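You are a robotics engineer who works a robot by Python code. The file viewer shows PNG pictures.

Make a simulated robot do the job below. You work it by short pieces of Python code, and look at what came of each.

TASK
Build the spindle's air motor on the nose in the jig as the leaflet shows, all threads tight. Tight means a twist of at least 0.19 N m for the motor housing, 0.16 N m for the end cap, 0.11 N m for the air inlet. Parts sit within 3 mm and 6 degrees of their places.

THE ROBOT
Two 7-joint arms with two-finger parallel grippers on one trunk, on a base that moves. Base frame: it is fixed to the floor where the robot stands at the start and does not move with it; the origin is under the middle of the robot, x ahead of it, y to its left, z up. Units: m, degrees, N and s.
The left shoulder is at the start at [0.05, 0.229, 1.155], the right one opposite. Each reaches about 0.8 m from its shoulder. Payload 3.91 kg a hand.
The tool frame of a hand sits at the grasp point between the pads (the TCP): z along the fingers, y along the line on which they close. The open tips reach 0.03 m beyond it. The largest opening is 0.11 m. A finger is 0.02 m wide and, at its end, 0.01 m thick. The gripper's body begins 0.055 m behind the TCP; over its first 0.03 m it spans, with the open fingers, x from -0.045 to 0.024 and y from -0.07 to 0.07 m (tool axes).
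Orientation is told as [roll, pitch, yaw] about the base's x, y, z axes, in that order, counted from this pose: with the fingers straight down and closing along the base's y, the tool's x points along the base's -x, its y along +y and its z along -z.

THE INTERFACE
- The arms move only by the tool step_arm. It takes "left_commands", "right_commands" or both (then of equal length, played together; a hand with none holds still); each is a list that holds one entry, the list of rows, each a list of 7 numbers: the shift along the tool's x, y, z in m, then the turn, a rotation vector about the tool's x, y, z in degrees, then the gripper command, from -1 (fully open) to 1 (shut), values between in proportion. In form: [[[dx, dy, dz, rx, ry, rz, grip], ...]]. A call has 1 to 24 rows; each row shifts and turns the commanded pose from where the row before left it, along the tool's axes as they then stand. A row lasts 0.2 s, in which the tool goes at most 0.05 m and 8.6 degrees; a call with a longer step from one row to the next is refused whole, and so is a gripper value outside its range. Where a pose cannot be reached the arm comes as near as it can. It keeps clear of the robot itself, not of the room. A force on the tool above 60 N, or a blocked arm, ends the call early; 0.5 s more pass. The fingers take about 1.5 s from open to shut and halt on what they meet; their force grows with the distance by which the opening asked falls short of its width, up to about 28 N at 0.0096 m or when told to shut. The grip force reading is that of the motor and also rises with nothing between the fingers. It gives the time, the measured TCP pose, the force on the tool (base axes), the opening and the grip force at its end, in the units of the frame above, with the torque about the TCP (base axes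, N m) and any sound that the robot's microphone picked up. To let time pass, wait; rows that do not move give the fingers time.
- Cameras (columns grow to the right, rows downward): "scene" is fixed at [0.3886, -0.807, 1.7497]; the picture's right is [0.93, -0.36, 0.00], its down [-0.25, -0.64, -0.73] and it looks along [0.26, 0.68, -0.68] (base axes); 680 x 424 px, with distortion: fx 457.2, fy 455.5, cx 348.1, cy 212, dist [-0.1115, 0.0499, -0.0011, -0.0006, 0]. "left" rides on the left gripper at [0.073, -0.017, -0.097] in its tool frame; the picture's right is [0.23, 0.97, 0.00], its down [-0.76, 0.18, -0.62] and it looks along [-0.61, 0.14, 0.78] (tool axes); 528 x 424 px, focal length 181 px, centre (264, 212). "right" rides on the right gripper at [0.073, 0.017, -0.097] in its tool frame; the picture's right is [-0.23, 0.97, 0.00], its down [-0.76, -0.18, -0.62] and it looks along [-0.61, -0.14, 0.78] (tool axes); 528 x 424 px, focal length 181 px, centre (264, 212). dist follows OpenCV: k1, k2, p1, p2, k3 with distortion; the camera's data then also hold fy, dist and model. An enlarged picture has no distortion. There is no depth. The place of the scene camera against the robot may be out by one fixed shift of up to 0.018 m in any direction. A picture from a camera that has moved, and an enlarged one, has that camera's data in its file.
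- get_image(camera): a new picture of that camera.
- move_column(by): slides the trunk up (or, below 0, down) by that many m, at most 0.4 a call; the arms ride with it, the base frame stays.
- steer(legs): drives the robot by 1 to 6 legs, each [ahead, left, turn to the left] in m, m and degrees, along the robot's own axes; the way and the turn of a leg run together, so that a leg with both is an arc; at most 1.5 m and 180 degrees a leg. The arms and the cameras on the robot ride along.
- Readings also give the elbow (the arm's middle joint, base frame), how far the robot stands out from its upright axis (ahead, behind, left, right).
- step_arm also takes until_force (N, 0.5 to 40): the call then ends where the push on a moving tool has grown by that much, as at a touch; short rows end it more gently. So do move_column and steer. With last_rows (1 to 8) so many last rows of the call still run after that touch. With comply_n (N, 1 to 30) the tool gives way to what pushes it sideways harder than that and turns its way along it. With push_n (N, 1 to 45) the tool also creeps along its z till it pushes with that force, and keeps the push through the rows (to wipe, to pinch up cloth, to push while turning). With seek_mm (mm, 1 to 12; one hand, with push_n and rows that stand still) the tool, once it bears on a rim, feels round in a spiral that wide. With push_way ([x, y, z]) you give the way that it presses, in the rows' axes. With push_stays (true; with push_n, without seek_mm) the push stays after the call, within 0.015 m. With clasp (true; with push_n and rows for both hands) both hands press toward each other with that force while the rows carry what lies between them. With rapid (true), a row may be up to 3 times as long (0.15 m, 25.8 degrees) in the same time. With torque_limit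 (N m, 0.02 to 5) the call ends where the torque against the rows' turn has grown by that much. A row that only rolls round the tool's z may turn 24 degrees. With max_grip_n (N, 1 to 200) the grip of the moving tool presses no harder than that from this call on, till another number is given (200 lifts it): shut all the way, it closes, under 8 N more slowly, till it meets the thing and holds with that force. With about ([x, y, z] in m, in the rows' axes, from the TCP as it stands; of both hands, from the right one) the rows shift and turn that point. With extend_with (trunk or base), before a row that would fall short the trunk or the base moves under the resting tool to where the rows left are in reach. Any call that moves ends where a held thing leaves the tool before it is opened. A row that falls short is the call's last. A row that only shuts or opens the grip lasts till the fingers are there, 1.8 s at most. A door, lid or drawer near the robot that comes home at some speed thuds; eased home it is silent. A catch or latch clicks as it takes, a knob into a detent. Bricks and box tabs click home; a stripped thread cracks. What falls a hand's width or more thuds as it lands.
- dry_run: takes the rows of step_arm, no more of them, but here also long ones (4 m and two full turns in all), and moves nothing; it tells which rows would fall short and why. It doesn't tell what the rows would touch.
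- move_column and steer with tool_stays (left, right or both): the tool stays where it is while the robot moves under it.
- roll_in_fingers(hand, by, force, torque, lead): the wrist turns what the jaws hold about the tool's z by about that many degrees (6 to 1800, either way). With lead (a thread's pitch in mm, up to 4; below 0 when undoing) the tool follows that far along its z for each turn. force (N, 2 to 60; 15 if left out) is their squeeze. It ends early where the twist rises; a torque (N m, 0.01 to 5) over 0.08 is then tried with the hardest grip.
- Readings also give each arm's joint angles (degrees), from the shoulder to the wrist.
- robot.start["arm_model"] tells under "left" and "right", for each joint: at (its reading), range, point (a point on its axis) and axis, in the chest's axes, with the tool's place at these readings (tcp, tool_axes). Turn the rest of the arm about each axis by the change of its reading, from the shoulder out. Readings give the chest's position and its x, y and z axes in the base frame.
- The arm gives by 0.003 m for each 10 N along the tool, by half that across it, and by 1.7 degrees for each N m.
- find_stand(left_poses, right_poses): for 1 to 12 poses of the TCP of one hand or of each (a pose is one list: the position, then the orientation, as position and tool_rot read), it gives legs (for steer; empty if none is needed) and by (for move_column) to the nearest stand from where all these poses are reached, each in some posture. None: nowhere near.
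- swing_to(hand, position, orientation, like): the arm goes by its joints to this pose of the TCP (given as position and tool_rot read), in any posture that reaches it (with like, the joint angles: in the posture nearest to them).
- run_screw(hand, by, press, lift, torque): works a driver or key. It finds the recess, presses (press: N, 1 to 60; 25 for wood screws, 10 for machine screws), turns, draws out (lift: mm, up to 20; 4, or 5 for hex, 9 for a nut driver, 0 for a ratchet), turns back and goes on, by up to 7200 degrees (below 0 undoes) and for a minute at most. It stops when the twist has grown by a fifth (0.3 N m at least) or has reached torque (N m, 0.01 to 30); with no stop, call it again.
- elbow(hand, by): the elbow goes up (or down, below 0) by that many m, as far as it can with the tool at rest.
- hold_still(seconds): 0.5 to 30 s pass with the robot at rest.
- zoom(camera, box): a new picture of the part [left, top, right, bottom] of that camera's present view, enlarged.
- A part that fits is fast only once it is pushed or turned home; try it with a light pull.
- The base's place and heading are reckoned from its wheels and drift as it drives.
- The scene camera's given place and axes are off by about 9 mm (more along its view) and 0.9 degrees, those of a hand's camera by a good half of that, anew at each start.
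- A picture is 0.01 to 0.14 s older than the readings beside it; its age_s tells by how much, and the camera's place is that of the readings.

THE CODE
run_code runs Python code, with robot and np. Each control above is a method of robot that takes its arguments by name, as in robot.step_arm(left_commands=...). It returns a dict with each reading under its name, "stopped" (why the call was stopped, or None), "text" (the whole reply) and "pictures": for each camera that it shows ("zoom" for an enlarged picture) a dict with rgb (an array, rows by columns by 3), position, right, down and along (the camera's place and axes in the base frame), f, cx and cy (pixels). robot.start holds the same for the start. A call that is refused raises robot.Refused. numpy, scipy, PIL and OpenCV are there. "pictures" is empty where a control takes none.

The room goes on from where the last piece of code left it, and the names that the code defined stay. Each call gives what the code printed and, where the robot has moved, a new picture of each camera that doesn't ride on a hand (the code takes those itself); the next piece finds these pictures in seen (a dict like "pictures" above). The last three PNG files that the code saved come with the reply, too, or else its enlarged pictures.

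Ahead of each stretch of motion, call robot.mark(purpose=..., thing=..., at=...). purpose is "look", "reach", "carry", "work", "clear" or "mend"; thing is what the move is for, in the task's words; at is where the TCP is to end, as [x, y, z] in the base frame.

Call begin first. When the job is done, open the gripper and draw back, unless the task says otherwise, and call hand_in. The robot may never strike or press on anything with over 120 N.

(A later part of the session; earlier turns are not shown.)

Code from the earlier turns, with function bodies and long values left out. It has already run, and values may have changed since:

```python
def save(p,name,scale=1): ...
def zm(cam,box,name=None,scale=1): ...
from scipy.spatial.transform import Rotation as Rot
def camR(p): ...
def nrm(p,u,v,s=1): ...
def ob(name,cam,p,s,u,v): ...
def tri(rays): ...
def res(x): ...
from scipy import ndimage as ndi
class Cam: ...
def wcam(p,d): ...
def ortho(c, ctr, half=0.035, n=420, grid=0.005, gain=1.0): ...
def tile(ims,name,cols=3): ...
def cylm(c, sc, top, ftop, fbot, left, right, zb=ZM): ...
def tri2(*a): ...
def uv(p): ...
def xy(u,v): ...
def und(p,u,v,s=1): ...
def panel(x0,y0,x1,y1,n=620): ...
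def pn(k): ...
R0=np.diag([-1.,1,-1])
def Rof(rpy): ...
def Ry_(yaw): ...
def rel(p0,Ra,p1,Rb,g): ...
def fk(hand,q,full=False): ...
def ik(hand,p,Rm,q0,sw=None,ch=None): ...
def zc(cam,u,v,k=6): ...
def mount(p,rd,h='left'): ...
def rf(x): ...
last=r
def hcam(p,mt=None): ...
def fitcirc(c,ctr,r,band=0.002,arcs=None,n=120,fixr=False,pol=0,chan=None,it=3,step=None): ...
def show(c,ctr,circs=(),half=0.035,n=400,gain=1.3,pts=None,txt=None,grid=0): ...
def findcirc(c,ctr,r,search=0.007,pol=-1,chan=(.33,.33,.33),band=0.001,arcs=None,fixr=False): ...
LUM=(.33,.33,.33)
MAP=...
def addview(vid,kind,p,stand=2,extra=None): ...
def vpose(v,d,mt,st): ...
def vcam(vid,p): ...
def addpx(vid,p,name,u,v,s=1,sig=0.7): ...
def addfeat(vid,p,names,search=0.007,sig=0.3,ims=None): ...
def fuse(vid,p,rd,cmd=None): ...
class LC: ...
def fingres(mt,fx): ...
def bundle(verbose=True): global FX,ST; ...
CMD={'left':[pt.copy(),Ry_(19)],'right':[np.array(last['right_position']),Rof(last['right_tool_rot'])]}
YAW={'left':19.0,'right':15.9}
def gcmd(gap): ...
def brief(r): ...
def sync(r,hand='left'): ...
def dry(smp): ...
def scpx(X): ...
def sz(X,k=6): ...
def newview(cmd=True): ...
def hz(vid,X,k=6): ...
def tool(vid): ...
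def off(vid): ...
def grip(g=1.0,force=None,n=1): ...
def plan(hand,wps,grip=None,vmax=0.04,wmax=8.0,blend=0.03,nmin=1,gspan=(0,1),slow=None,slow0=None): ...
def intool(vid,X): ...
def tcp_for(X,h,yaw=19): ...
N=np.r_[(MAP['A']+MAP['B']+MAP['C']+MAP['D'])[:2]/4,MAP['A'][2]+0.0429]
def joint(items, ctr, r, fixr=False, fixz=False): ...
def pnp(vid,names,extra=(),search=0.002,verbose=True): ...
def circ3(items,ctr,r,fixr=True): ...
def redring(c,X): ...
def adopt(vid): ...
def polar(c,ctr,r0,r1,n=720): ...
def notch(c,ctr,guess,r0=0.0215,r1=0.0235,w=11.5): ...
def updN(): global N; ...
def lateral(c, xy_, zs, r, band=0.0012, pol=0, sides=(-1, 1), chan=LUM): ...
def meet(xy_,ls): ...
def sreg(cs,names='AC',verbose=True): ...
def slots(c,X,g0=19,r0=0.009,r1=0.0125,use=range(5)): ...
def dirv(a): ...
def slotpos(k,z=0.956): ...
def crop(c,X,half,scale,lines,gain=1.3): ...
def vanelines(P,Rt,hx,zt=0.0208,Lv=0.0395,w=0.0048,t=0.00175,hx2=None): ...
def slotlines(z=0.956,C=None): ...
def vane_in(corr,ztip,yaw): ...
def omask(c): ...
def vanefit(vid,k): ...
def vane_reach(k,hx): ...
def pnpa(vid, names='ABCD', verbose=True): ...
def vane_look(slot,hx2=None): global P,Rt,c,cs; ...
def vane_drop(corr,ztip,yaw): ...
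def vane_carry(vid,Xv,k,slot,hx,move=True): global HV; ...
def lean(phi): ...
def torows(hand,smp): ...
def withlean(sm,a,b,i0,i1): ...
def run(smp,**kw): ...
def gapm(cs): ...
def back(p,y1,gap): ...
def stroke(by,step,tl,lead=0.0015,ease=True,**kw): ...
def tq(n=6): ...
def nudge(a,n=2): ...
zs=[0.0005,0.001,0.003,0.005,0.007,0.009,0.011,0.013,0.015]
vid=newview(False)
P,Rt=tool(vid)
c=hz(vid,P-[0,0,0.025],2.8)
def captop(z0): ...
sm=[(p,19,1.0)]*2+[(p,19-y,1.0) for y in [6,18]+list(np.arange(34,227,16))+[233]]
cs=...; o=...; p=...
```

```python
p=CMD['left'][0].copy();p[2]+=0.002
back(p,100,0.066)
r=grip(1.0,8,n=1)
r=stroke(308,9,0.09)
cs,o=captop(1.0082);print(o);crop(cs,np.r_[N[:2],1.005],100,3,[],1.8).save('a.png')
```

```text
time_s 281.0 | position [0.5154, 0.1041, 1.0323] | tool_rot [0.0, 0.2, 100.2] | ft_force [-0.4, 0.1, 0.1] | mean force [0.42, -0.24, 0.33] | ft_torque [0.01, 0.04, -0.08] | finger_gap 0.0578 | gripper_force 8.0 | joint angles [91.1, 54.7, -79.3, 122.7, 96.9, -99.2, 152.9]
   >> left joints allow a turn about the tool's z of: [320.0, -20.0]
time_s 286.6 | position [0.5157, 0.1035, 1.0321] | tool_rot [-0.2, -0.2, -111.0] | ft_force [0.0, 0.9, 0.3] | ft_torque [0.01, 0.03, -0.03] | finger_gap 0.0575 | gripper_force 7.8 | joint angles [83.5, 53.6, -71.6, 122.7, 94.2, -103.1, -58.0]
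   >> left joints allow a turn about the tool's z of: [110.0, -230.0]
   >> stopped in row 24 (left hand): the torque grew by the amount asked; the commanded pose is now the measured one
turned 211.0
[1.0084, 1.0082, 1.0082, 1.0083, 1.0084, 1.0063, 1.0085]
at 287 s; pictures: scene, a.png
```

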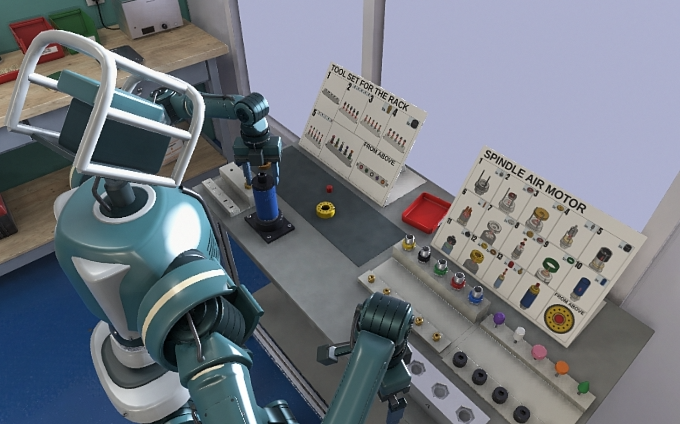

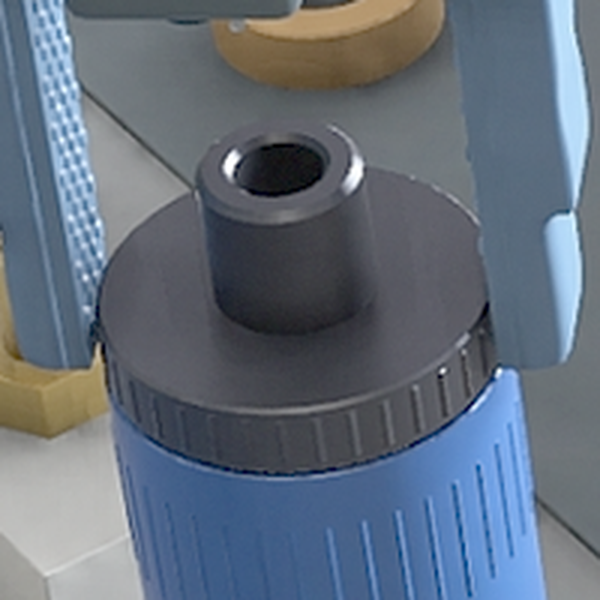

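```python
r=grip(1.0,200,n=1)
tz=nudge(1.5)
for i in range(8):
    if tz>0.225: break
    tz=nudge(float(np.clip((0.26-tz)/0.03,1.0,3.0)),3)
```

```text
time_s 287.3 | position [0.5157, 0.1036, 1.0321] | tool_rot [-0.1, -0.3, -110.7] | ft_force [-0.7, 0.7, 0.3] | mean force [0.58, 0.37, 0.03] | ft_torque [-0.02, 0.01, 0.05] | finger_gap 0.0572 | gripper_force 27.1 | joint angles [83.5, 53.6, -71.6, 122.6, 94.2, -103.1, -57.8]
   >> left joints allow a turn about the tool's z of: [110.0, -230.0]
cmd -112.5 read -112.1 j7 -59.2 [0.1, 0.1] [-1.2, -0.8, 0.0] []
cmd -115.5 read -115.0 j7 -62.1 [0.19, 0.12] [0.4, -0.5, -0.3] []
cmd -118.5 read -117.8 j7 -64.9 [0.19, 0.14] [0.1, 0.1, 0.0] []
cmd -121.5 read -120.8 j7 -67.9 [0.26, 0.25] [0.0, 0.0, -0.1] []
at 293 s; pictures: scene
```

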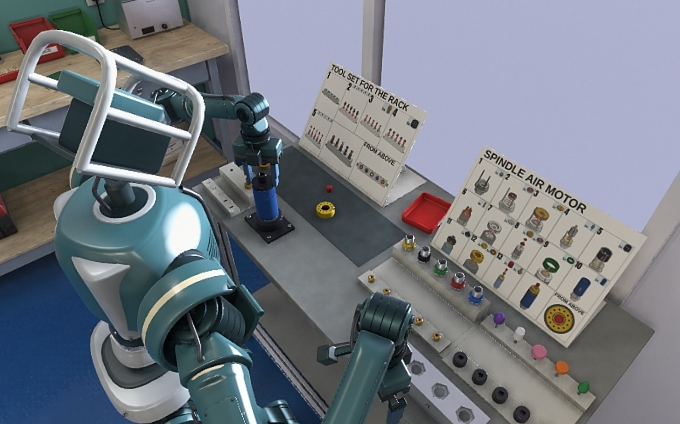

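```python
print(tq(2))
mu=MAP['muf'];p=CMD['left'][0].copy();y0=YAW['left'];print(mu)
robot.mark(purpose='clear',thing='end cap',at=[float(p[0]),float(p[1]),1.08])
run([(p,y0,gcmd(0.066))]*2,quiet=True)
robot.mark(purpose='reach',thing='muffler ring',at=[float(mu[0]),float(mu[1]),0.884])
sm=plan('left',[(p[0],p[1],1.085,y0+20),(mu[0],mu[1]-0.03,1.04,-10),(mu[0],mu[1],0.96,13),(mu[0],mu[1],0.912,19)],grip=gcmd(0.051),gspan=(0.4,1),blend=0.02,wmax=8.5,vmax=0.045,slow=(0.012,0.016));print(len(sm))
if 'every' in dry(sm):
    run(sm+sm[-1:]);vid=newview();c=hz(vid,mu,4.6);P,Rt=tool(vid);print(off(vid))
    ctr,rr,e,E=findcirc(c,mu,0.0208,0.003,-1,(1,0,0));print(ctr,rr)
    cs=sz(np.r_[N[:2],1.0]);hn,rr2,e,E2=findcirc(cs,np.r_[N[:2],1.0308],0.0074,0.002,0,LUM,band=0.0004);print('nipple',hn-N,rr2)
    tile([show(c,mu,[(mu,0.0208),(mu,0.0125),(mu-[0,0,0.0125],0.021)],half=0.03,n=600,grid=0.005),crop(cs,np.r_[N[:2],1.005],100,3,[],1.8)],'a.png')
```

```text
(0.225, [0.23, 0.22])
[0.567  0.372  0.8632]
20
dry: every row is in reach
time_s 298.9 | position [0.565, 0.3707, 0.9105] | tool_rot [0.0, 0.3, 19.2] | ft_force [1.1, 0.1, 0.0] | ft_torque [0.02, 0.02, -0.01] | finger_gap 0.0514 | gripper_force 0.1 | joint angles [81.5, 64.5, -87.9, 78.8, 87.7, -84.1, 17.7]
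   >> left joints allow a turn about the tool's z of: [190.0, -150.0]
[-0.0014 -0.0006 -0.0009]
[0.5685 0.3729 0.8632] 0.021080546211095622
nipple [-0.0002 -0.0004  0.1244] 0.00753977849953423
at 299 s; pictures: scene, a.png
```

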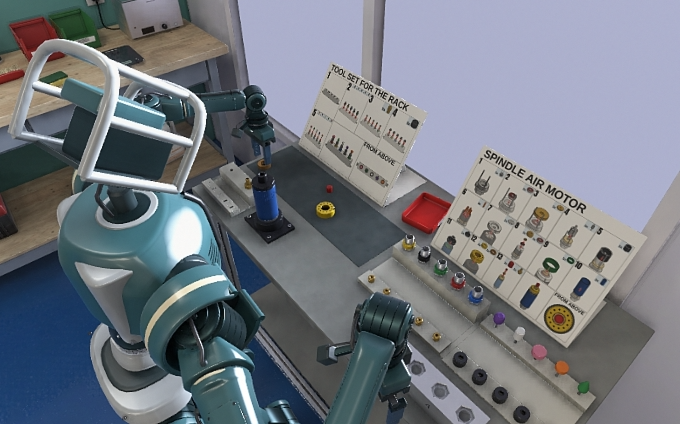

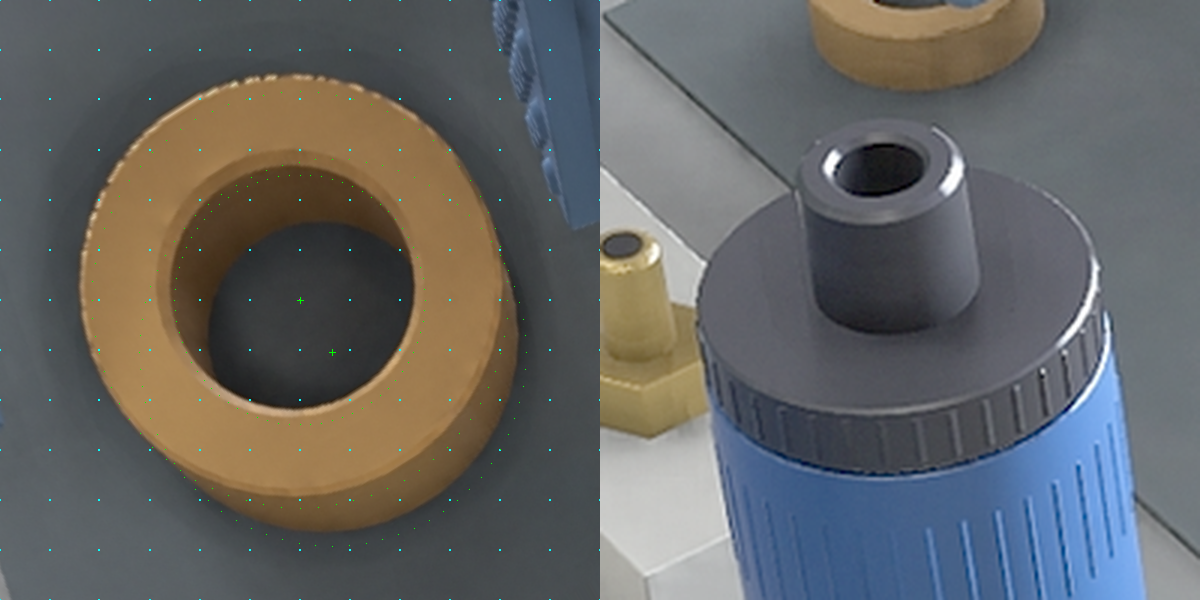

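```python
adopt(vid);X=mu+[0.0017,0.001,0]
run(plan('left',[(X[0],X[1],0.899,19),(X[0],X[1],0.8845,19)],vmax=0.02),quiet=True);r=grip(1.0,15)
p=CMD['left'][0].copy();T=np.r_[N[:2],1.031+0.003+0.0342]+[0.0005,0.0003,0]
sm=plan('left',[(p[0],p[1],1.02,19),(T[0]+0.015,T[1]+0.09,1.10,19),(T[0],T[1],1.105,19),(*T,19)],blend=0.025,slow=(0.01,0.012));print(len(sm),T)
if 'every' in dry(sm):
    robot.mark(purpose='carry',thing='muffler ring',at=[float(T[0]),float(T[1]),1.043])
    run(sm)
    vid=newview();pnpa(vid);P,Rt=tool(vid);print(P,off(vid),Rot.from_matrix(Rt@R0).as_euler('xyz',degrees=True))
    cs=sz(np.r_[N[:2],1.0]);Xc=np.r_[N[:2],P[2]-0.0213];c=hz(vid,Xc-[0,0,0.01],3.6)
    print('scene ring',lateral(cs,N,np.linspace(Xc[2]-0.010,Xc[2]-0.003,8),0.021,band=0.0035,sides=(1,)))
    print('scene housing',lateral(cs,N,np.linspace(0.94,0.96,12),0.0295,band=0.0015))
    tile([show(c,Xc,[(Xc,0.0135),(Xc,0.0205),(np.r_[N[:2],1.0308],0.0075),(np.r_[N[:2],1.0088],0.0285)],half=0.04,n=640,grid=0.005),show(cs,Xc,[(Xc,0.0135),(Xc,0.0205)],half=0.04,n=640,grid=0.005)],'a.png')
```

```text
adopt [-1.41 -0.57 -0.95] rot [ 0.01  0.21 19.19]
time_s 300.8 | position [0.5658, 0.3733, 0.8843] | tool_rot [0.0, 0.3, 19.2] | ft_force [-0.3, -0.5, 0.3] | mean force [-0.07, -0.09, -0.03] | ft_torque [-0.01, 0.02, -0.02] | finger_gap 0.0413 | gripper_force 12.9 | joint angles [78.5, 63.1, -88.2, 76.5, 87.1, -80.8, 16.8]
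   >> left joints allow a turn about the tool's z of: [180.0, -150.0]
15 [0.5157 0.1032 1.0682]
dry: every row is in reach
time_s 304.1 | position [0.5174, 0.1036, 1.0682] | tool_rot [-0.1, 0.3, 19.3] | ft_force [-0.5, 0.0, -1.2] | ft_torque [-0.01, 0.04, -0.02] | finger_gap 0.0413 | gripper_force 13.0 | joint angles [97.3, 53.3, -78.5, 119.9, 103.1, -102.8, 71.8]
   >> left joints allow a turn about the tool's z of: [240.0, -100.0]
bolts ABC L59 d [-0.65 -0.28  0.76 -0.31  0.65  0.73] res [ 0.3 -0.  -0.6 -0.3  0.3  0.3]
[0.5158 0.1033 1.0688] [0.0001 0.0001 0.0006] [-0.0388  0.2715 19.2609]
scene ring (array([-0.9898,  0.1421]), np.float64(-0.0007399999999999941), np.float64(0.0))
scene housing (array([-0.9898,  0.1421]), np.float64(-1.0000000000001327e-05), np.float64(0.029450000000000004))
at 304 s; pictures: scene, a.png
```

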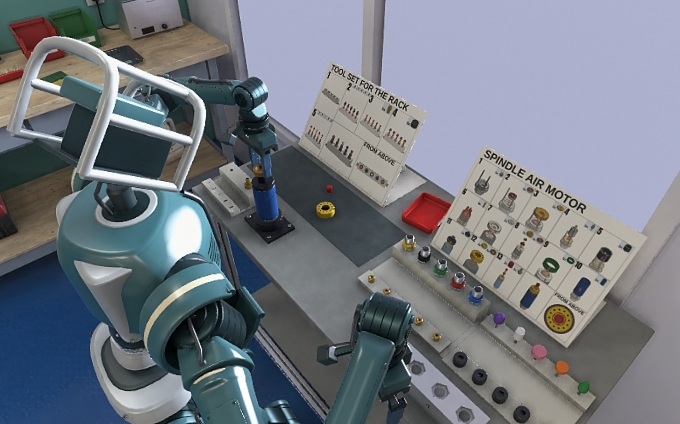

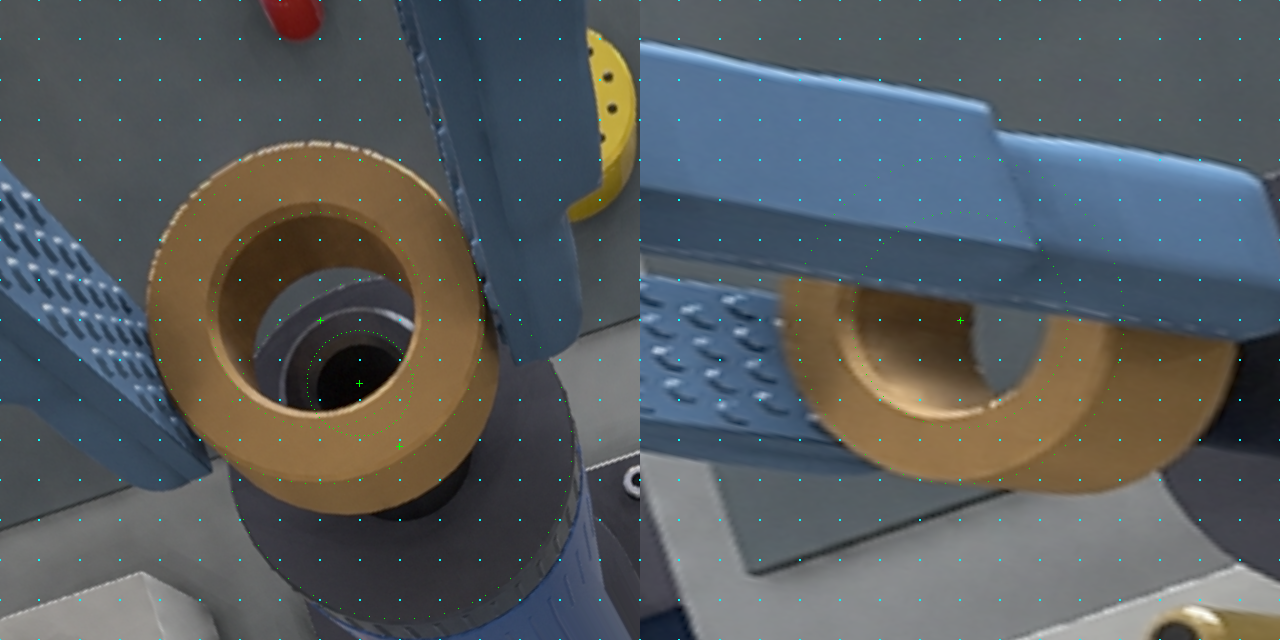

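```python
adopt(vid);CMD['left'][1]=Rof([-0.03,0.22,19.2]);YAW['left']=19.2;p=CMD['left'][0]+[-0.0011,-0.0005,0]
zs=[0.0005,0.0015,0.0035,0.0055,0.008,0.012,0.016,0.02,0.023,0.025,0.027,0.029,0.031]
r=run([(p-[0,0,z],19,1.0) for z in zs],until_force=4)
vid=newview(False);pnpa(vid);P,Rt=tool(vid);print(P,'ring bottom',P[2]-0.0335,Rot.from_matrix(Rt@R0).as_euler('xyz',degrees=True))
cs=sz(np.r_[N[:2],1.0]);c=hz(vid,P-[0,0,0.025],3.2)
tile([crop(c,P-[0,0,0.025],210,1.3,[],1.5),crop(cs,np.r_[N[:2],1.015],91,3,[],1.5)],'a.png')
```

```text
adopt [0.07 0.13 0.57] rot [-0.04  0.27 19.26]
time_s 305.9 | position [0.5155, 0.1031, 1.062] | tool_rot [-0.1, 0.3, 19.3] | ft_force [-0.9, 0.2, -0.5] | ft_torque [0.04, 0.01, 0.02] | finger_gap 0.0413 | gripper_force 12.9 | joint angles [96.5, 53.5, -78.8, 120.6, 102.2, -102.1, 72.0]
   >> left joints allow a turn about the tool's z of: [240.0, -100.0]
   >> stopped in row 7 (left hand): the force on the tool changed by as much as was asked; the commanded pose now lies on the row's line, as far along as the tool got
bolts ABC L60 d [-0.34 -0.09 -0.34 -0.19  0.62  0.52] res [-0.1 -0.  -0.2 -0.   0.4 -0. ]
[0.5153 0.1028 1.0616] ring bottom 1.0280860216571635 [-0.1122  0.4    19.2697]
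at 306 s; pictures: scene, a.png
```

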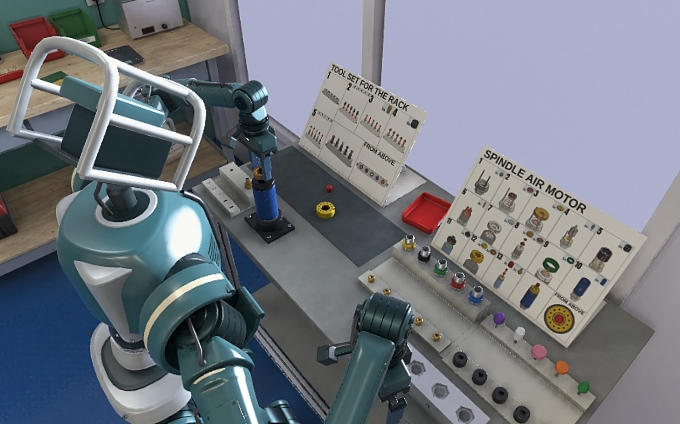

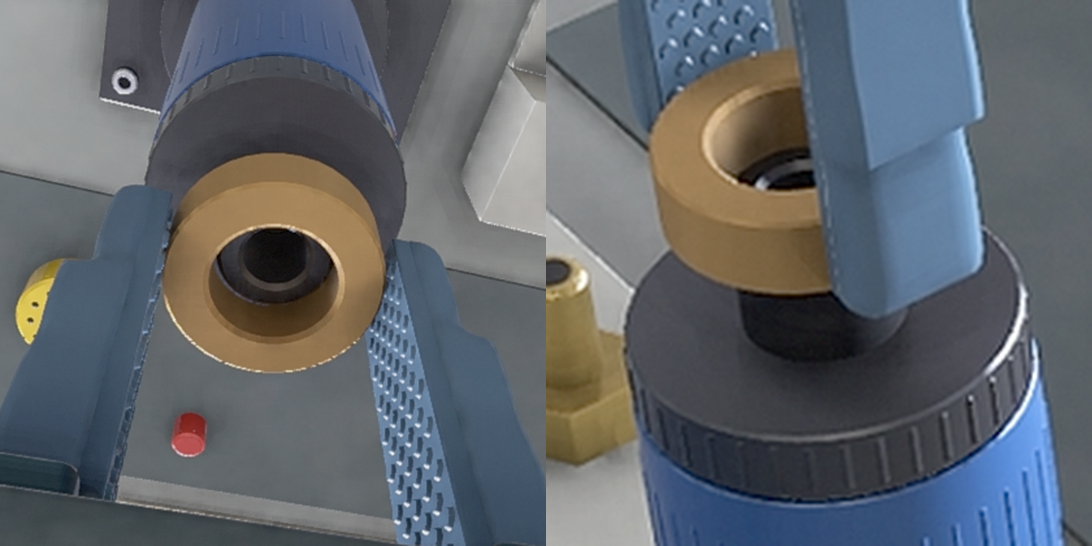

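```python
Xc=np.r_[N[:2],P[2]-0.0201];c=hz(vid,Xc-[0,0,0.005],4.2)
print('scene ring',lateral(cs,N,np.linspace(Xc[2]-0.010,Xc[2]-0.003,8),0.021,band=0.0025,sides=(1,)))
print('scene boss',lateral(cs,N,np.linspace(1.011,1.016,8),0.012,band=0.001))
c1,r1,e,E1=findcirc(c,Xc,0.0136,0.002,0,LUM,band=0.0004);c2,r2,e,E2=findcirc(cs,c1,0.0136,0.002,0,LUM,band=0.0004,arcs=[(70,260)],fixr=True);print(c1-N,r1,c2-N)
print(circ3([(c,E1),(cs,E2)],c1,r1,False),N)
Xn=np.r_[N[:2],1.0308]
tile([show(c,Xn,[(Xn,0.0075),(Xn,0.011),(Xn,0.0122)],half=0.022,n=600,gain=2),show(c,Xc,[(Xc,0.0136),(Xc,0.0205)],half=0.03,n=600)],'a.png')
```

```text
scene ring (array([-0.9898,  0.1421]), np.float64(0.00014000000000000817), np.float64(0.0))
scene boss (array([-0.9898,  0.1421]), np.float64(0.00036000000000000094), np.float64(0.011640000000000003))
[-0.     -0.0002  0.135 ] 0.013321827820878153 [ 0.0003 -0.0005  0.135 ]
(array([0.5154, 0.1028, 1.0411]), array([0.1966, 0.213 ]), np.float64(13.38868036312857), np.float64(28.334133848862102)) [0.5152 0.1029 0.9064]
at 306 s; pictures: a.png
```

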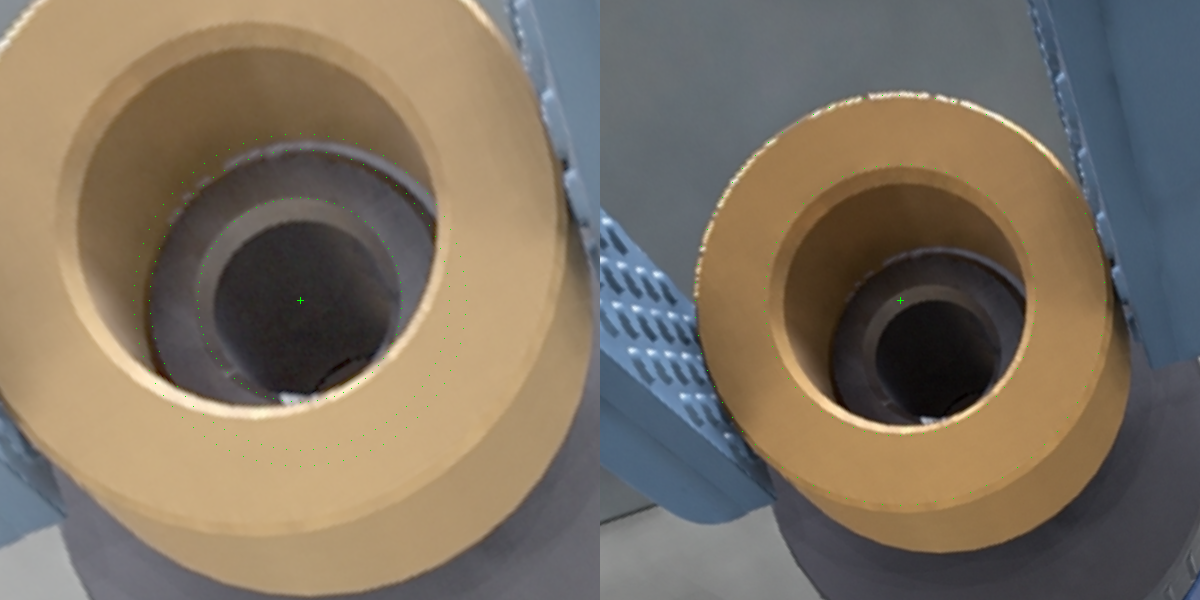

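```python
adopt(vid);p=CMD['left'][0]+[-0.0002,0,0]
robot.mark(purpose='work',thing='muffler ring',at=[float(p[0]),float(p[1]),1.042])
zs=[0,0.002,0.005,0.008,0.011,0.014,0.017,0.019,0.021,0.023,0.025]
r=run([(p-[0,0,z],19,1.0) for z in zs],until_force=14,max_grip_n=200)
vid=newview(False);pnpa(vid);P,Rt=tool(vid);print(P,'ring bottom',P[2]-0.0335,Rot.from_matrix(Rt@R0).as_euler('xyz',degrees=True))
cs=sz(np.r_[N[:2],1.0]);c=hz(vid,P-[0,0,0.025],3.2)
tile([crop(c,P-[0,0,0.025],210,1.3,[],1.5),crop(cs,np.r_[N[:2],1.015],91,3,[],1.5)],'a.png')
```

```text
adopt [-0.24 -0.29 -0.41] rot [-0.11  0.4  19.27]
time_s 308.3 | position [0.5159, 0.1044, 1.0417] | tool_rot [0.0, 0.2, 19.3] | ft_force [-0.7, 1.8, 9.3] | ft_torque [0.04, 0.11, 0.0] | finger_gap 0.0412 | gripper_force 26.6 | joint angles [94.0, 54.1, -80.0, 121.6, 99.3, -100.0, 71.8]
   >> left joints allow a turn about the tool's z of: [240.0, -100.0]
bolts ABC L61 d [ 0.01 -0.65  0.11 -0.69  0.07 -0.24] res [ 0.   0.2 -0.4 -0.2  0.3 -0. ]
[0.5155 0.1031 1.0415] ring bottom 1.007961273455906 [-0.0574  0.2501 19.3036]
at 308 s; pictures: scene, a.png
```

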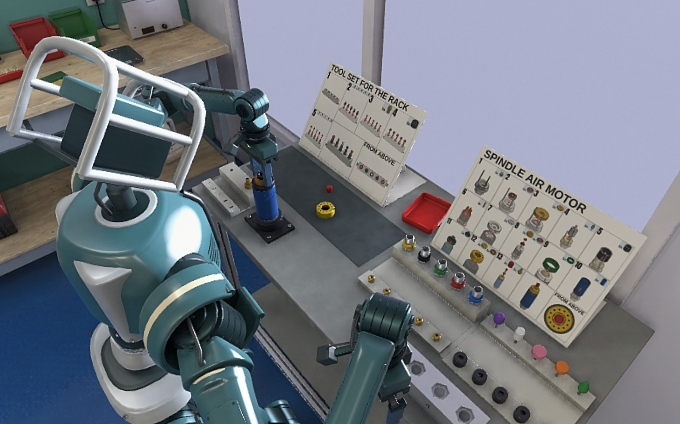

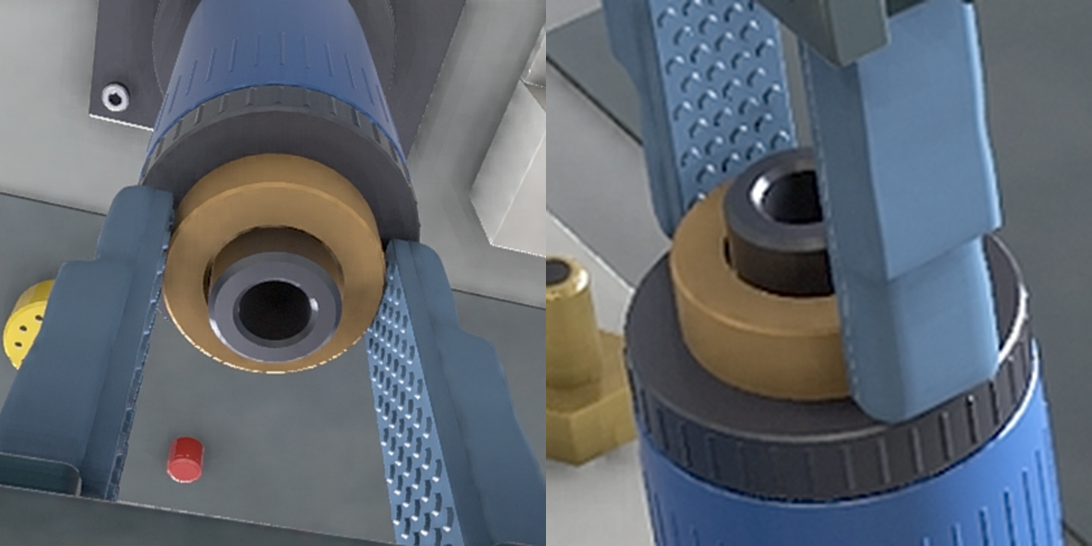

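```python
p=CMD['left'][0].copy();z0=last['left_position'][2]
r=run([(p-[0,0,0.0015],19,1.0)]*3);print('moved',z0-r['left_position'][2])
if z0-r['left_position'][2]<0.0007:
    F=r['left_mean force'][2];p=CMD['left'][0]+[0,0,F*0.0003]
    robot.mark(purpose='clear',thing='muffler ring',at=[float(p[0]),float(p[1]),1.08])
    run([(p,19,1.0),(p,19,gcmd(0.05)),(p,19,gcmd(0.05))])
    CMD['left'][0]=np.r_[tool(vid)[0][:2],last['left_position'][2]];p=CMD['left'][0].copy()
    cv_=MAP['cover'];robot.mark(purpose='reach',thing='yellow exhaust cover',at=[float(cv_[0]),float(cv_[1]),0.885])
    sm=plan('left',[(p[0],p[1],1.085,19),(cv_[0],cv_[1],1.04,19),(cv_[0],cv_[1],0.915,19)],grip=gcmd(0.060),gspan=(0.2,1),blend=0.025,slow=(0.012,0.016))
    run(sm);vid=newview();c=hz(vid,cv_,4);P,Rt=tool(vid);print(off(vid),cv_)
    cs=sz(np.r_[N[:2],1.0])
    tile([show(c,cv_,[(cv_,0.0123),(cv_,0.0245),(np.r_[cv_[:2],0.851],0.026)],half=0.036,n=600,grid=0.005),crop(cs,np.r_[N[:2],1.015],100,3,[],1.5)],'a.png')
```

```text
time_s 309.0 | position [0.5158, 0.1043, 1.0416] | tool_rot [0.1, -0.1, 19.3] | ft_force [-1.2, 0.7, 13.4] | mean force [-0.98, 1.26, 13.78] | ft_torque [0.02, 0.05, 0.02] | finger_gap 0.0411 | gripper_force 27.6 | joint angles [93.9, 54.2, -79.9, 121.8, 99.0, -99.9, 71.9]
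   >> left joints allow a turn about the tool's z of: [240.0, -100.0]
moved 9.999999999998899e-05
time_s 309.9 | position [0.5164, 0.1029, 1.0402] | tool_rot [0.1, -0.1, 19.3] | ft_force [1.1, -1.0, 1.5] | mean force [0.48, -0.7, 1.79] | ft_torque [0.0, 0.02, 0.0] | finger_gap 0.05 | gripper_force 0.2 | joint angles [93.8, 54.2, -80.0, 122.0, 98.9, -99.9, 72.1]
   >> left joints allow a turn about the tool's z of: [240.0, -100.0]
time_s 312.5 | position [0.679, 0.0919, 0.9142] | tool_rot [0.0, 0.0, 19.0] | ft_force [0.0, -0.2, 0.2] | ft_torque [-0.02, 0.03, 0.03] | finger_gap 0.06 | gripper_force 0.0 | joint angles [81.4, 30.2, -87.5, 81.9, 82.9, -87.1, 54.8]
   >> left joints allow a turn about the tool's z of: [220.0, -120.0]
[-0.      0.0005 -0.0003] [0.6791 0.0916 0.8693]
at 313 s; pictures: scene, a.png
```

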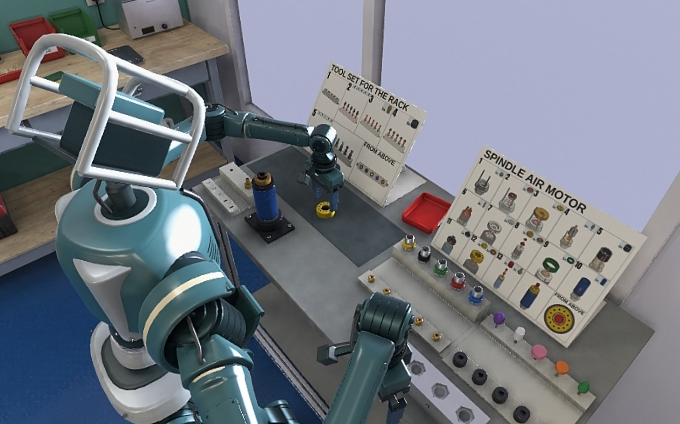

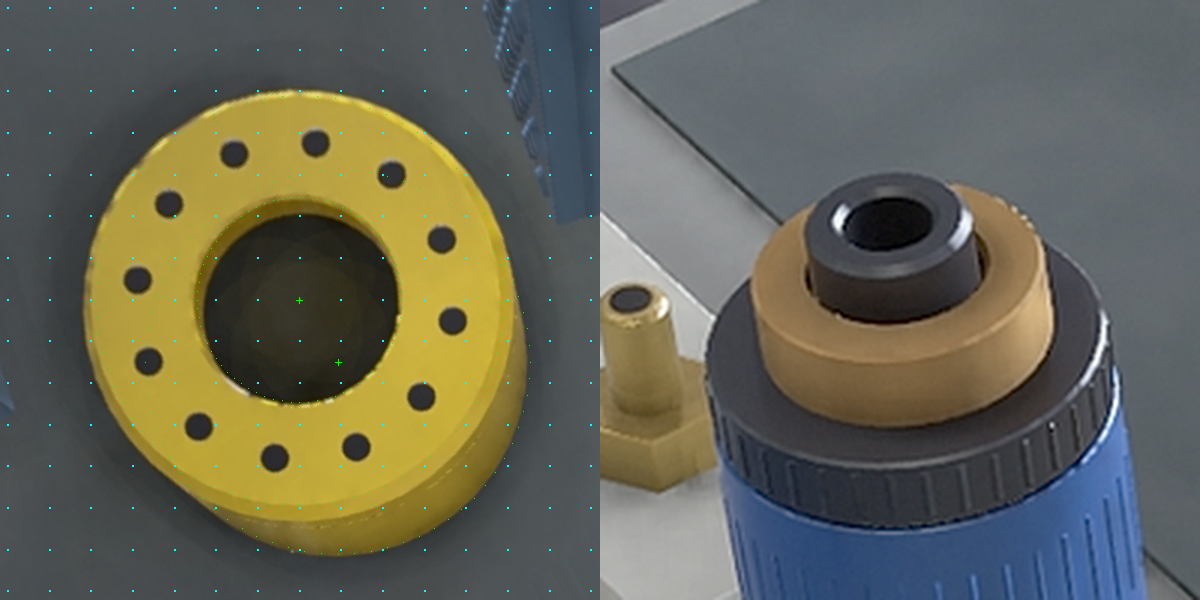

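```python
adopt(vid);X=cv_+[0,0.0005,0]
run(plan('left',[(X[0],X[1],0.901,19),(X[0],X[1],0.8864,19)],vmax=0.02),quiet=True);r=grip(1.0)
p=CMD['left'][0].copy();T=np.r_[N[:2],1.0255+0.036]+[-0.0003,0.0,0]
sm=plan('left',[(p[0],p[1],1.03,19),(T[0]+0.07,T[1],1.10,17),(T[0],T[1],1.105,15),(*T,15)],blend=0.025,slow=(0.015,0.012));print(len(sm),T)
if 'every' in dry(sm):
    robot.mark(purpose='carry',thing='yellow exhaust cover',at=[float(T[0]),float(T[1]),1.045])
    run(sm)
    vid=newview();pnpa(vid);P,Rt=tool(vid);print(P,off(vid),Rot.from_matrix(Rt@R0).as_euler('xyz',degrees=True))
    cs=sz(np.r_[N[:2],1.0]);Xc=np.r_[N[:2],P[2]-0.0164];c=hz(vid,Xc-[0,0,0.01],3.4)
    print('scene cover',lateral(cs,N,np.linspace(Xc[2]-0.016,Xc[2]-0.004,8),0.026,band=0.0035,sides=(1,)))
    print('scene housing',lateral(cs,N,np.linspace(0.94,0.96,12),0.0295,band=0.0015))
    hs=[(Xc+0.019*dirv(19+30*k),0.0016) for k in range(12)]
    tile([show(cc,Xc,[(Xc,0.0123)]+hs,half=0.032,n=640,grid=0.005) for cc in (c,cs)],'a.png')
```

```text
adopt [-0.02  0.52 -0.29] rot [ 0.01 -0.02 19.04]
time_s 314.4 | position [0.678, 0.0914, 0.8864] | tool_rot [0.0, 0.0, 19.0] | ft_force [-0.5, 0.3, 0.6] | mean force [0.05, -0.12, 0.12] | ft_torque [0.02, 0.04, 0.01] | finger_gap 0.051 | gripper_force 27.9 | joint angles [79.3, 29.9, -88.1, 81.2, 81.4, -85.1, 54.5]
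   >> left joints allow a turn about the tool's z of: [220.0, -120.0]
13 [0.5149 0.1029 1.0615]
dry: every row is in reach
time_s 317.4 | position [0.5148, 0.1026, 1.061] | tool_rot [-0.1, 0.2, 15.4] | ft_force [-0.1, 0.2, 0.8] | ft_torque [0.0, -0.03, 0.04] | finger_gap 0.051 | gripper_force 27.4 | joint angles [102.5, 53.9, -84.7, 120.5, 104.5, -99.3, 67.4]
   >> left joints allow a turn about the tool's z of: [240.0, -100.0]
bolts ABC L63 d [-0.08 -0.54  0.08 -0.63  0.24 -0.3 ] res [ 0.1  0.2 -0.3 -0.   0.1 -0.2]
[0.5148 0.1021 1.0611] [-0.0002 -0.0008 -0.0004] [-0.1008  0.1748 15.2456]
scene cover (array([-0.9898,  0.1421]), np.float64(-0.00017999999999999267), np.float64(0.0))
scene housing (array([-0.9898,  0.1421]), np.float64(-9.999999999999593e-06), np.float64(0.02943))
at 317 s; pictures: scene, a.png
```

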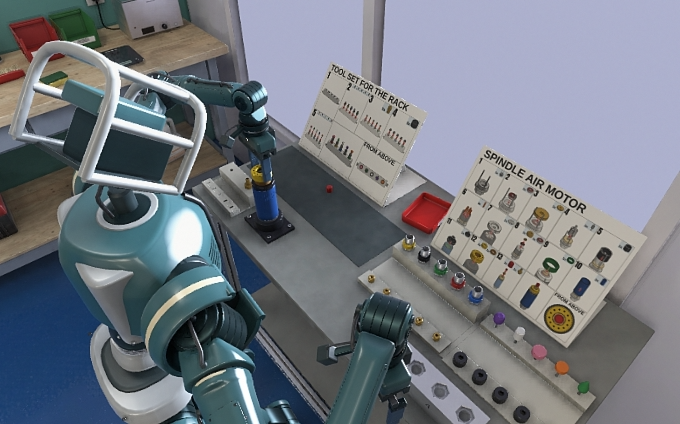

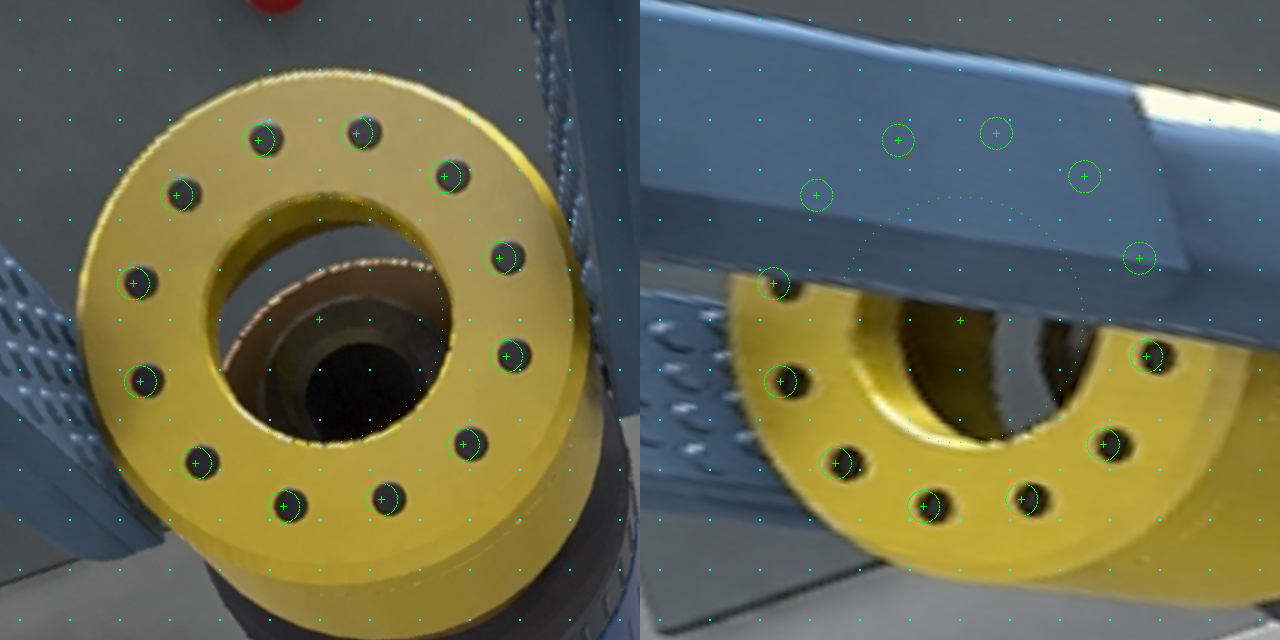

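```python
import inspect
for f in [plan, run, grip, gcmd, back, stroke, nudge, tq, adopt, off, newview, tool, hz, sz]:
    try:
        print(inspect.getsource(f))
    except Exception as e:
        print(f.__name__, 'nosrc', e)
print(CMD['left'][0], YAW['left'], vid)
print(last['text'])
```

```text
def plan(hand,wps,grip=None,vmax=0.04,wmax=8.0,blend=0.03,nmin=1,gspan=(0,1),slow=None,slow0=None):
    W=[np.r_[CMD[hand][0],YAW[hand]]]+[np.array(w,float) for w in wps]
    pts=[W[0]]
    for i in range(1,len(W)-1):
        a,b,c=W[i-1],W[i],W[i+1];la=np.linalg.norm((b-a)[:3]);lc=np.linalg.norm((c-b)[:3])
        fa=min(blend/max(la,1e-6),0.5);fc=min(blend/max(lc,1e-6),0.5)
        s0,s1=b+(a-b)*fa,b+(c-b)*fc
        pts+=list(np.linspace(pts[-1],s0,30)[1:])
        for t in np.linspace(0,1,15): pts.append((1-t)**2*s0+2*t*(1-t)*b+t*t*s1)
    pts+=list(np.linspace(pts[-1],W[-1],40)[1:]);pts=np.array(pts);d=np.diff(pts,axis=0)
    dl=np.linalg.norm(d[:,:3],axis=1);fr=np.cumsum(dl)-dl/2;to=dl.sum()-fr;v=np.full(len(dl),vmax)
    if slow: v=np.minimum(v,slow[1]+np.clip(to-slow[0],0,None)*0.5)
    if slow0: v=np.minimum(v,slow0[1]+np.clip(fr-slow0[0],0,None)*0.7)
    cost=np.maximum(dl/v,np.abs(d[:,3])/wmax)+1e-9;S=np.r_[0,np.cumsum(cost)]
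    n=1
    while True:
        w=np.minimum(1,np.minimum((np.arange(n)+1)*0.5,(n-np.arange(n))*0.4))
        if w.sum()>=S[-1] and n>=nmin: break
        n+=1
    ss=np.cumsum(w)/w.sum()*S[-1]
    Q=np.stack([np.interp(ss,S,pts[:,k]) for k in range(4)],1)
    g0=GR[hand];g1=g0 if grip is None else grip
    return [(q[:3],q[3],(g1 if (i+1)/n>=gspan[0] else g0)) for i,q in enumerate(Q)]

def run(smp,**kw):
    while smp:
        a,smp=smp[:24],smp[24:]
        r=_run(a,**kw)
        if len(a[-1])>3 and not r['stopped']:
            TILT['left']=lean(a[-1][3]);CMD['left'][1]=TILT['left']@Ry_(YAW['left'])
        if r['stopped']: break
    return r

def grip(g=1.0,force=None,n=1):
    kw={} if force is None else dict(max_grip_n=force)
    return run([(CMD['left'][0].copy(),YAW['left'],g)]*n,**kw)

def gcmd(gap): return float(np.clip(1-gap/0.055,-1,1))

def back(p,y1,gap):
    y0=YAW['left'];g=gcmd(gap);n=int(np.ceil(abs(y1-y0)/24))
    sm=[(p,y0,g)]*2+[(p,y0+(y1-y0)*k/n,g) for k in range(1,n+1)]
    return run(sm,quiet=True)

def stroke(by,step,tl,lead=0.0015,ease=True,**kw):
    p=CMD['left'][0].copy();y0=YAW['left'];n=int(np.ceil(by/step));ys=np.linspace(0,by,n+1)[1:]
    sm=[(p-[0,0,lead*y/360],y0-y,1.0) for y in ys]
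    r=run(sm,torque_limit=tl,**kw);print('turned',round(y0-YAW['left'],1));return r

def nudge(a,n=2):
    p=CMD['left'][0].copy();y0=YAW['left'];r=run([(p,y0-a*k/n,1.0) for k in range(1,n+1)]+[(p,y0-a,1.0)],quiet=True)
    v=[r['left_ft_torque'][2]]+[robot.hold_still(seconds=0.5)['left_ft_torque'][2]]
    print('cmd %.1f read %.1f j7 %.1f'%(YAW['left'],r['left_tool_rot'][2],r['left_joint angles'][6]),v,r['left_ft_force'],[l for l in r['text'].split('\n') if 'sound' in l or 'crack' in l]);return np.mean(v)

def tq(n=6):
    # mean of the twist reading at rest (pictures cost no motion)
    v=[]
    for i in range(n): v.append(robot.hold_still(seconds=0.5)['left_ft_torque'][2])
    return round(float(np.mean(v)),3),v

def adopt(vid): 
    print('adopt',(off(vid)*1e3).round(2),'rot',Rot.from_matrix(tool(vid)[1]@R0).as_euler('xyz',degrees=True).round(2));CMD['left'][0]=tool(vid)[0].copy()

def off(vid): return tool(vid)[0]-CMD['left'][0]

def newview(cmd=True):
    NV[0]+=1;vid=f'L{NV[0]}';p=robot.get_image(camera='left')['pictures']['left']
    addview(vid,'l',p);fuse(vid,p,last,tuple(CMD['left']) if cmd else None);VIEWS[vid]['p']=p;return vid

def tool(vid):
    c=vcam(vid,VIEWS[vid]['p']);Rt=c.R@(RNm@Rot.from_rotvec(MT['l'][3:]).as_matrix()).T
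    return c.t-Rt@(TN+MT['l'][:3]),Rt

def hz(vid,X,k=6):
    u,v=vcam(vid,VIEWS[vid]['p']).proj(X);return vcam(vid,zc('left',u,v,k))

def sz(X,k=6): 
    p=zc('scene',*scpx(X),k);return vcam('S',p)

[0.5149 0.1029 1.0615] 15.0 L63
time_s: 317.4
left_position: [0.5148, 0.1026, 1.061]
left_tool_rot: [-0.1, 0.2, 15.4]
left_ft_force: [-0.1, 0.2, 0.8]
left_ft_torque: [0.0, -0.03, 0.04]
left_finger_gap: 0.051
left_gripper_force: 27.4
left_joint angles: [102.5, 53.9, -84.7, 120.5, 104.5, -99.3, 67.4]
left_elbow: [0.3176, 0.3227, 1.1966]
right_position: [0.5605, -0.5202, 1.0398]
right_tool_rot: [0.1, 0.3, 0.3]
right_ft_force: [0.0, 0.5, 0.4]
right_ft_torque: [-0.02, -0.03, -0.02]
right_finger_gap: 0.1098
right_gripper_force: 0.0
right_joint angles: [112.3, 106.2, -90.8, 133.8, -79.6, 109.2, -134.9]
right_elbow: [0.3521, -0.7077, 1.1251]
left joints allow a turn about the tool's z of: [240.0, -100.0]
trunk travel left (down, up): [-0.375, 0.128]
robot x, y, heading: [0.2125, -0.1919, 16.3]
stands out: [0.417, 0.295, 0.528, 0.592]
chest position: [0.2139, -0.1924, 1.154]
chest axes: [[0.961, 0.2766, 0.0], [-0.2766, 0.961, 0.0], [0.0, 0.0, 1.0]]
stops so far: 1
at 317 s; pictures: none, as the robot has not moved
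```

```python
adopt(vid)
p=CMD['left'][0]+[-0.0003,0.0007,0]
robot.mark(purpose='carry',thing='yellow cover',at=[p[0],p[1],1.0445])
z0=p[2]
zs=np.r_[z0-0.001,np.arange(z0-0.003,1.0415,-0.002)]
sm=[(np.r_[p[:2],z],15,1.0) for z in zs]
r=run(sm,until_force=10)
print(CMD['left'][0])
r=robot.hold_still(seconds=0.5);print(r['left_position'],r['left_ft_force'],r['left_ft_torque'])
cs=sz(np.r_[N[:2],1.02])
vid=newview(cmd=False)
tile([cs.rgb if hasattr(cs,'rgb') else cs.img],'a.png')
```

```text
adopt [-0.17 -0.82 -0.39] rot [-0.1   0.17 15.25]
time_s 319.7 | position [0.515, 0.1033, 1.0448] | tool_rot [-0.1, 0.1, 15.3] | ft_force [0.2, 0.7, 5.5] | ft_torque [0.05, -0.03, 0.01] | finger_gap 0.051 | gripper_force 27.6 | joint angles [100.5, 54.5, -85.6, 121.6, 102.1, -97.6, 67.4]
   >> left joints allow a turn about the tool's z of: [240.0, -100.0]
   >> heard: snap
[0.5145 0.1028 1.0421]
[0.515, 0.1033, 1.0448] [0.6, 1.2, 5.6] [0.06, 0.03, -0.01]
Traceback (most recent call last):
  File "code126", line 12, in <module>
    tile([cs.rgb if hasattr(cs,'rgb') else cs.img],'a.png')
    ~~~~^^^^^^^^^^^^^^^^^^^^^^^^^^^^^^^^^^^^^^^^^^^^^^^^^^^
  File "code10", line 33, in tile
    w=max(i.width for i in ims);h=max(i.height for i in ims);rows=(len(ims)+cols-1)//cols
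  File "code10", line 33, in <genexpr>
    w=max(i.width for i in ims);h=max(i.height for i in ims);rows=(len(ims)+cols-1)//cols
          ^^^^^^^
AttributeError: 'numpy.ndarray' object has no attribute 'width'
at 320 s; pictures: scene, 662_zoom.png
```

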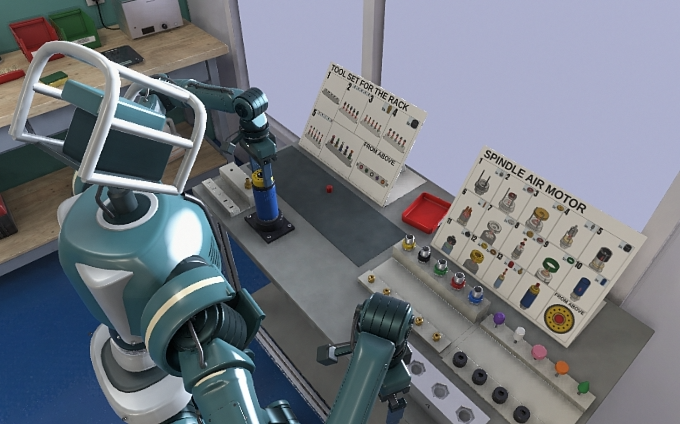

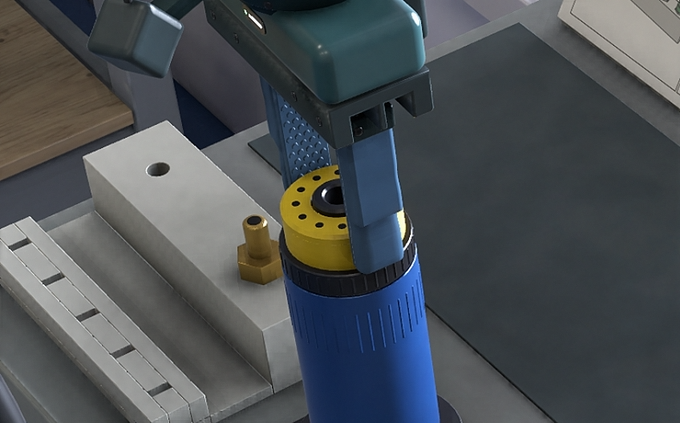

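```python
from PIL import Image
ci=sz(np.array([0.4912,0.2372,0.905]))
cd=sz(np.array([0.720,0.179,0.86]))
l1=robot.zoom(camera='scene',box=[470,215,583,285])['pictures']['zoom']['rgb']
l2=robot.zoom(camera='scene',box=[500,270,613,340])['pictures']['zoom']['rgb']
print([a for a in dir(ci) if not a.startswith('_')])
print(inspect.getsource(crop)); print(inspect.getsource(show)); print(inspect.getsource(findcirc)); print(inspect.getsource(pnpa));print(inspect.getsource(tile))
tile([Image.fromarray(l1),Image.fromarray(l2)],'a.png')
tile([crop(ci,np.array([0.4912,0.2372,0.905]),70,5),crop(cd,np.array([0.720,0.179,0.86]),70,5)],'b.png')
```

```text
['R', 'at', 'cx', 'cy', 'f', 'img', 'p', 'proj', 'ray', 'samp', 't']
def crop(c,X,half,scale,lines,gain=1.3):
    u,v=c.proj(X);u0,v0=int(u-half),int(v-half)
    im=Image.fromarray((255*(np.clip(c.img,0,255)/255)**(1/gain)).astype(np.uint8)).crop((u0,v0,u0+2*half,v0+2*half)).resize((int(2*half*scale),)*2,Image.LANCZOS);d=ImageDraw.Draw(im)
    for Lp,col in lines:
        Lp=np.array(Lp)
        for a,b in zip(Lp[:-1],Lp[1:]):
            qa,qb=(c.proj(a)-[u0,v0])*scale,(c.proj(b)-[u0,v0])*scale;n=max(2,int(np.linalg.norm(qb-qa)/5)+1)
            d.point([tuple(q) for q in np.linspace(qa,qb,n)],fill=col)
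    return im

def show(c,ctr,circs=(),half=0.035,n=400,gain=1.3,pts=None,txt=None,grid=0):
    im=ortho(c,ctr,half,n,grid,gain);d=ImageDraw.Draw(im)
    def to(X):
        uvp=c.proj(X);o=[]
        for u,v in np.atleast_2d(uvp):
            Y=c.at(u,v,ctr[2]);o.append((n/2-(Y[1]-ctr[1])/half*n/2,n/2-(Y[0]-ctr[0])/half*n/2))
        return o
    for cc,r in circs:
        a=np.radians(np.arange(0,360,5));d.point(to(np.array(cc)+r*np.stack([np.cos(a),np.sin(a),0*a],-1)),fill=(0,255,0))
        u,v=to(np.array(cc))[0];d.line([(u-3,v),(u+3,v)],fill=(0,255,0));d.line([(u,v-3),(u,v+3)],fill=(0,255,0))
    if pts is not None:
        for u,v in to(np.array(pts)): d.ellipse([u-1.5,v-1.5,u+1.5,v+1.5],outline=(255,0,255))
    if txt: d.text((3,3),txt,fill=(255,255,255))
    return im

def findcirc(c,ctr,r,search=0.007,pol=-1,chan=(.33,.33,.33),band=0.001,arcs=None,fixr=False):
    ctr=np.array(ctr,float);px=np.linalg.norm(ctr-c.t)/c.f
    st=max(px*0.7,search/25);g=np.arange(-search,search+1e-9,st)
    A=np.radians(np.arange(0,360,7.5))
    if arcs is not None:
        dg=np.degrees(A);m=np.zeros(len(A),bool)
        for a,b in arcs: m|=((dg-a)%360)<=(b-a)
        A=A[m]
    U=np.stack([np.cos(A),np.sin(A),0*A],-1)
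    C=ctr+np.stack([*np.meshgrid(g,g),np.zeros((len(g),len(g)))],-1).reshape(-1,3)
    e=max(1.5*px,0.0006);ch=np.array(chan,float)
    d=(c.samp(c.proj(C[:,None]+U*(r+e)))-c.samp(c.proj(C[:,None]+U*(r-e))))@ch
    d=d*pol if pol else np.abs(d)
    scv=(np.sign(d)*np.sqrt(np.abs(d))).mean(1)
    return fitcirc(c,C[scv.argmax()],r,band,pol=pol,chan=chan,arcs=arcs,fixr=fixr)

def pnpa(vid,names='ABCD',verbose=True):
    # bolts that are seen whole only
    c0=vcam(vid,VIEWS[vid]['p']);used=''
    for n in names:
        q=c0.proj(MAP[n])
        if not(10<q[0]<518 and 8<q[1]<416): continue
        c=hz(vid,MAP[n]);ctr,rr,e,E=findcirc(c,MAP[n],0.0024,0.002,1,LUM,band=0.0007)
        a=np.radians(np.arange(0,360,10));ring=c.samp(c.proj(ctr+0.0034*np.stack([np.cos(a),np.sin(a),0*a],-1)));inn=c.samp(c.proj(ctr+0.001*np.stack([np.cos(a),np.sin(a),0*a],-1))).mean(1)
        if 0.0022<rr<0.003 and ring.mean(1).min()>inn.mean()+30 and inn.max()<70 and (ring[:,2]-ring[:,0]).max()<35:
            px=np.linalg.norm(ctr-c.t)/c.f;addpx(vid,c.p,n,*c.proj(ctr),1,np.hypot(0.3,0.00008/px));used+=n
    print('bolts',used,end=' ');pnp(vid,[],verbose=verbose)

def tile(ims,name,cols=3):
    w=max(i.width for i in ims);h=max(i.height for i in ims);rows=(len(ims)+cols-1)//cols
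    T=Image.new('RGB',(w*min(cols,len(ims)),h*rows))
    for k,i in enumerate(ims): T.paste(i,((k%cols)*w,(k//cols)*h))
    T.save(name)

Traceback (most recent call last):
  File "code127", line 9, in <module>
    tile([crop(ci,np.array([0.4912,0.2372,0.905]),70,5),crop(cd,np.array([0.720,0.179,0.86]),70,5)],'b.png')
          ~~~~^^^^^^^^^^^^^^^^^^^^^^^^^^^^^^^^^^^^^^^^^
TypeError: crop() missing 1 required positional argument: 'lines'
at 320 s; pictures: a.png
```

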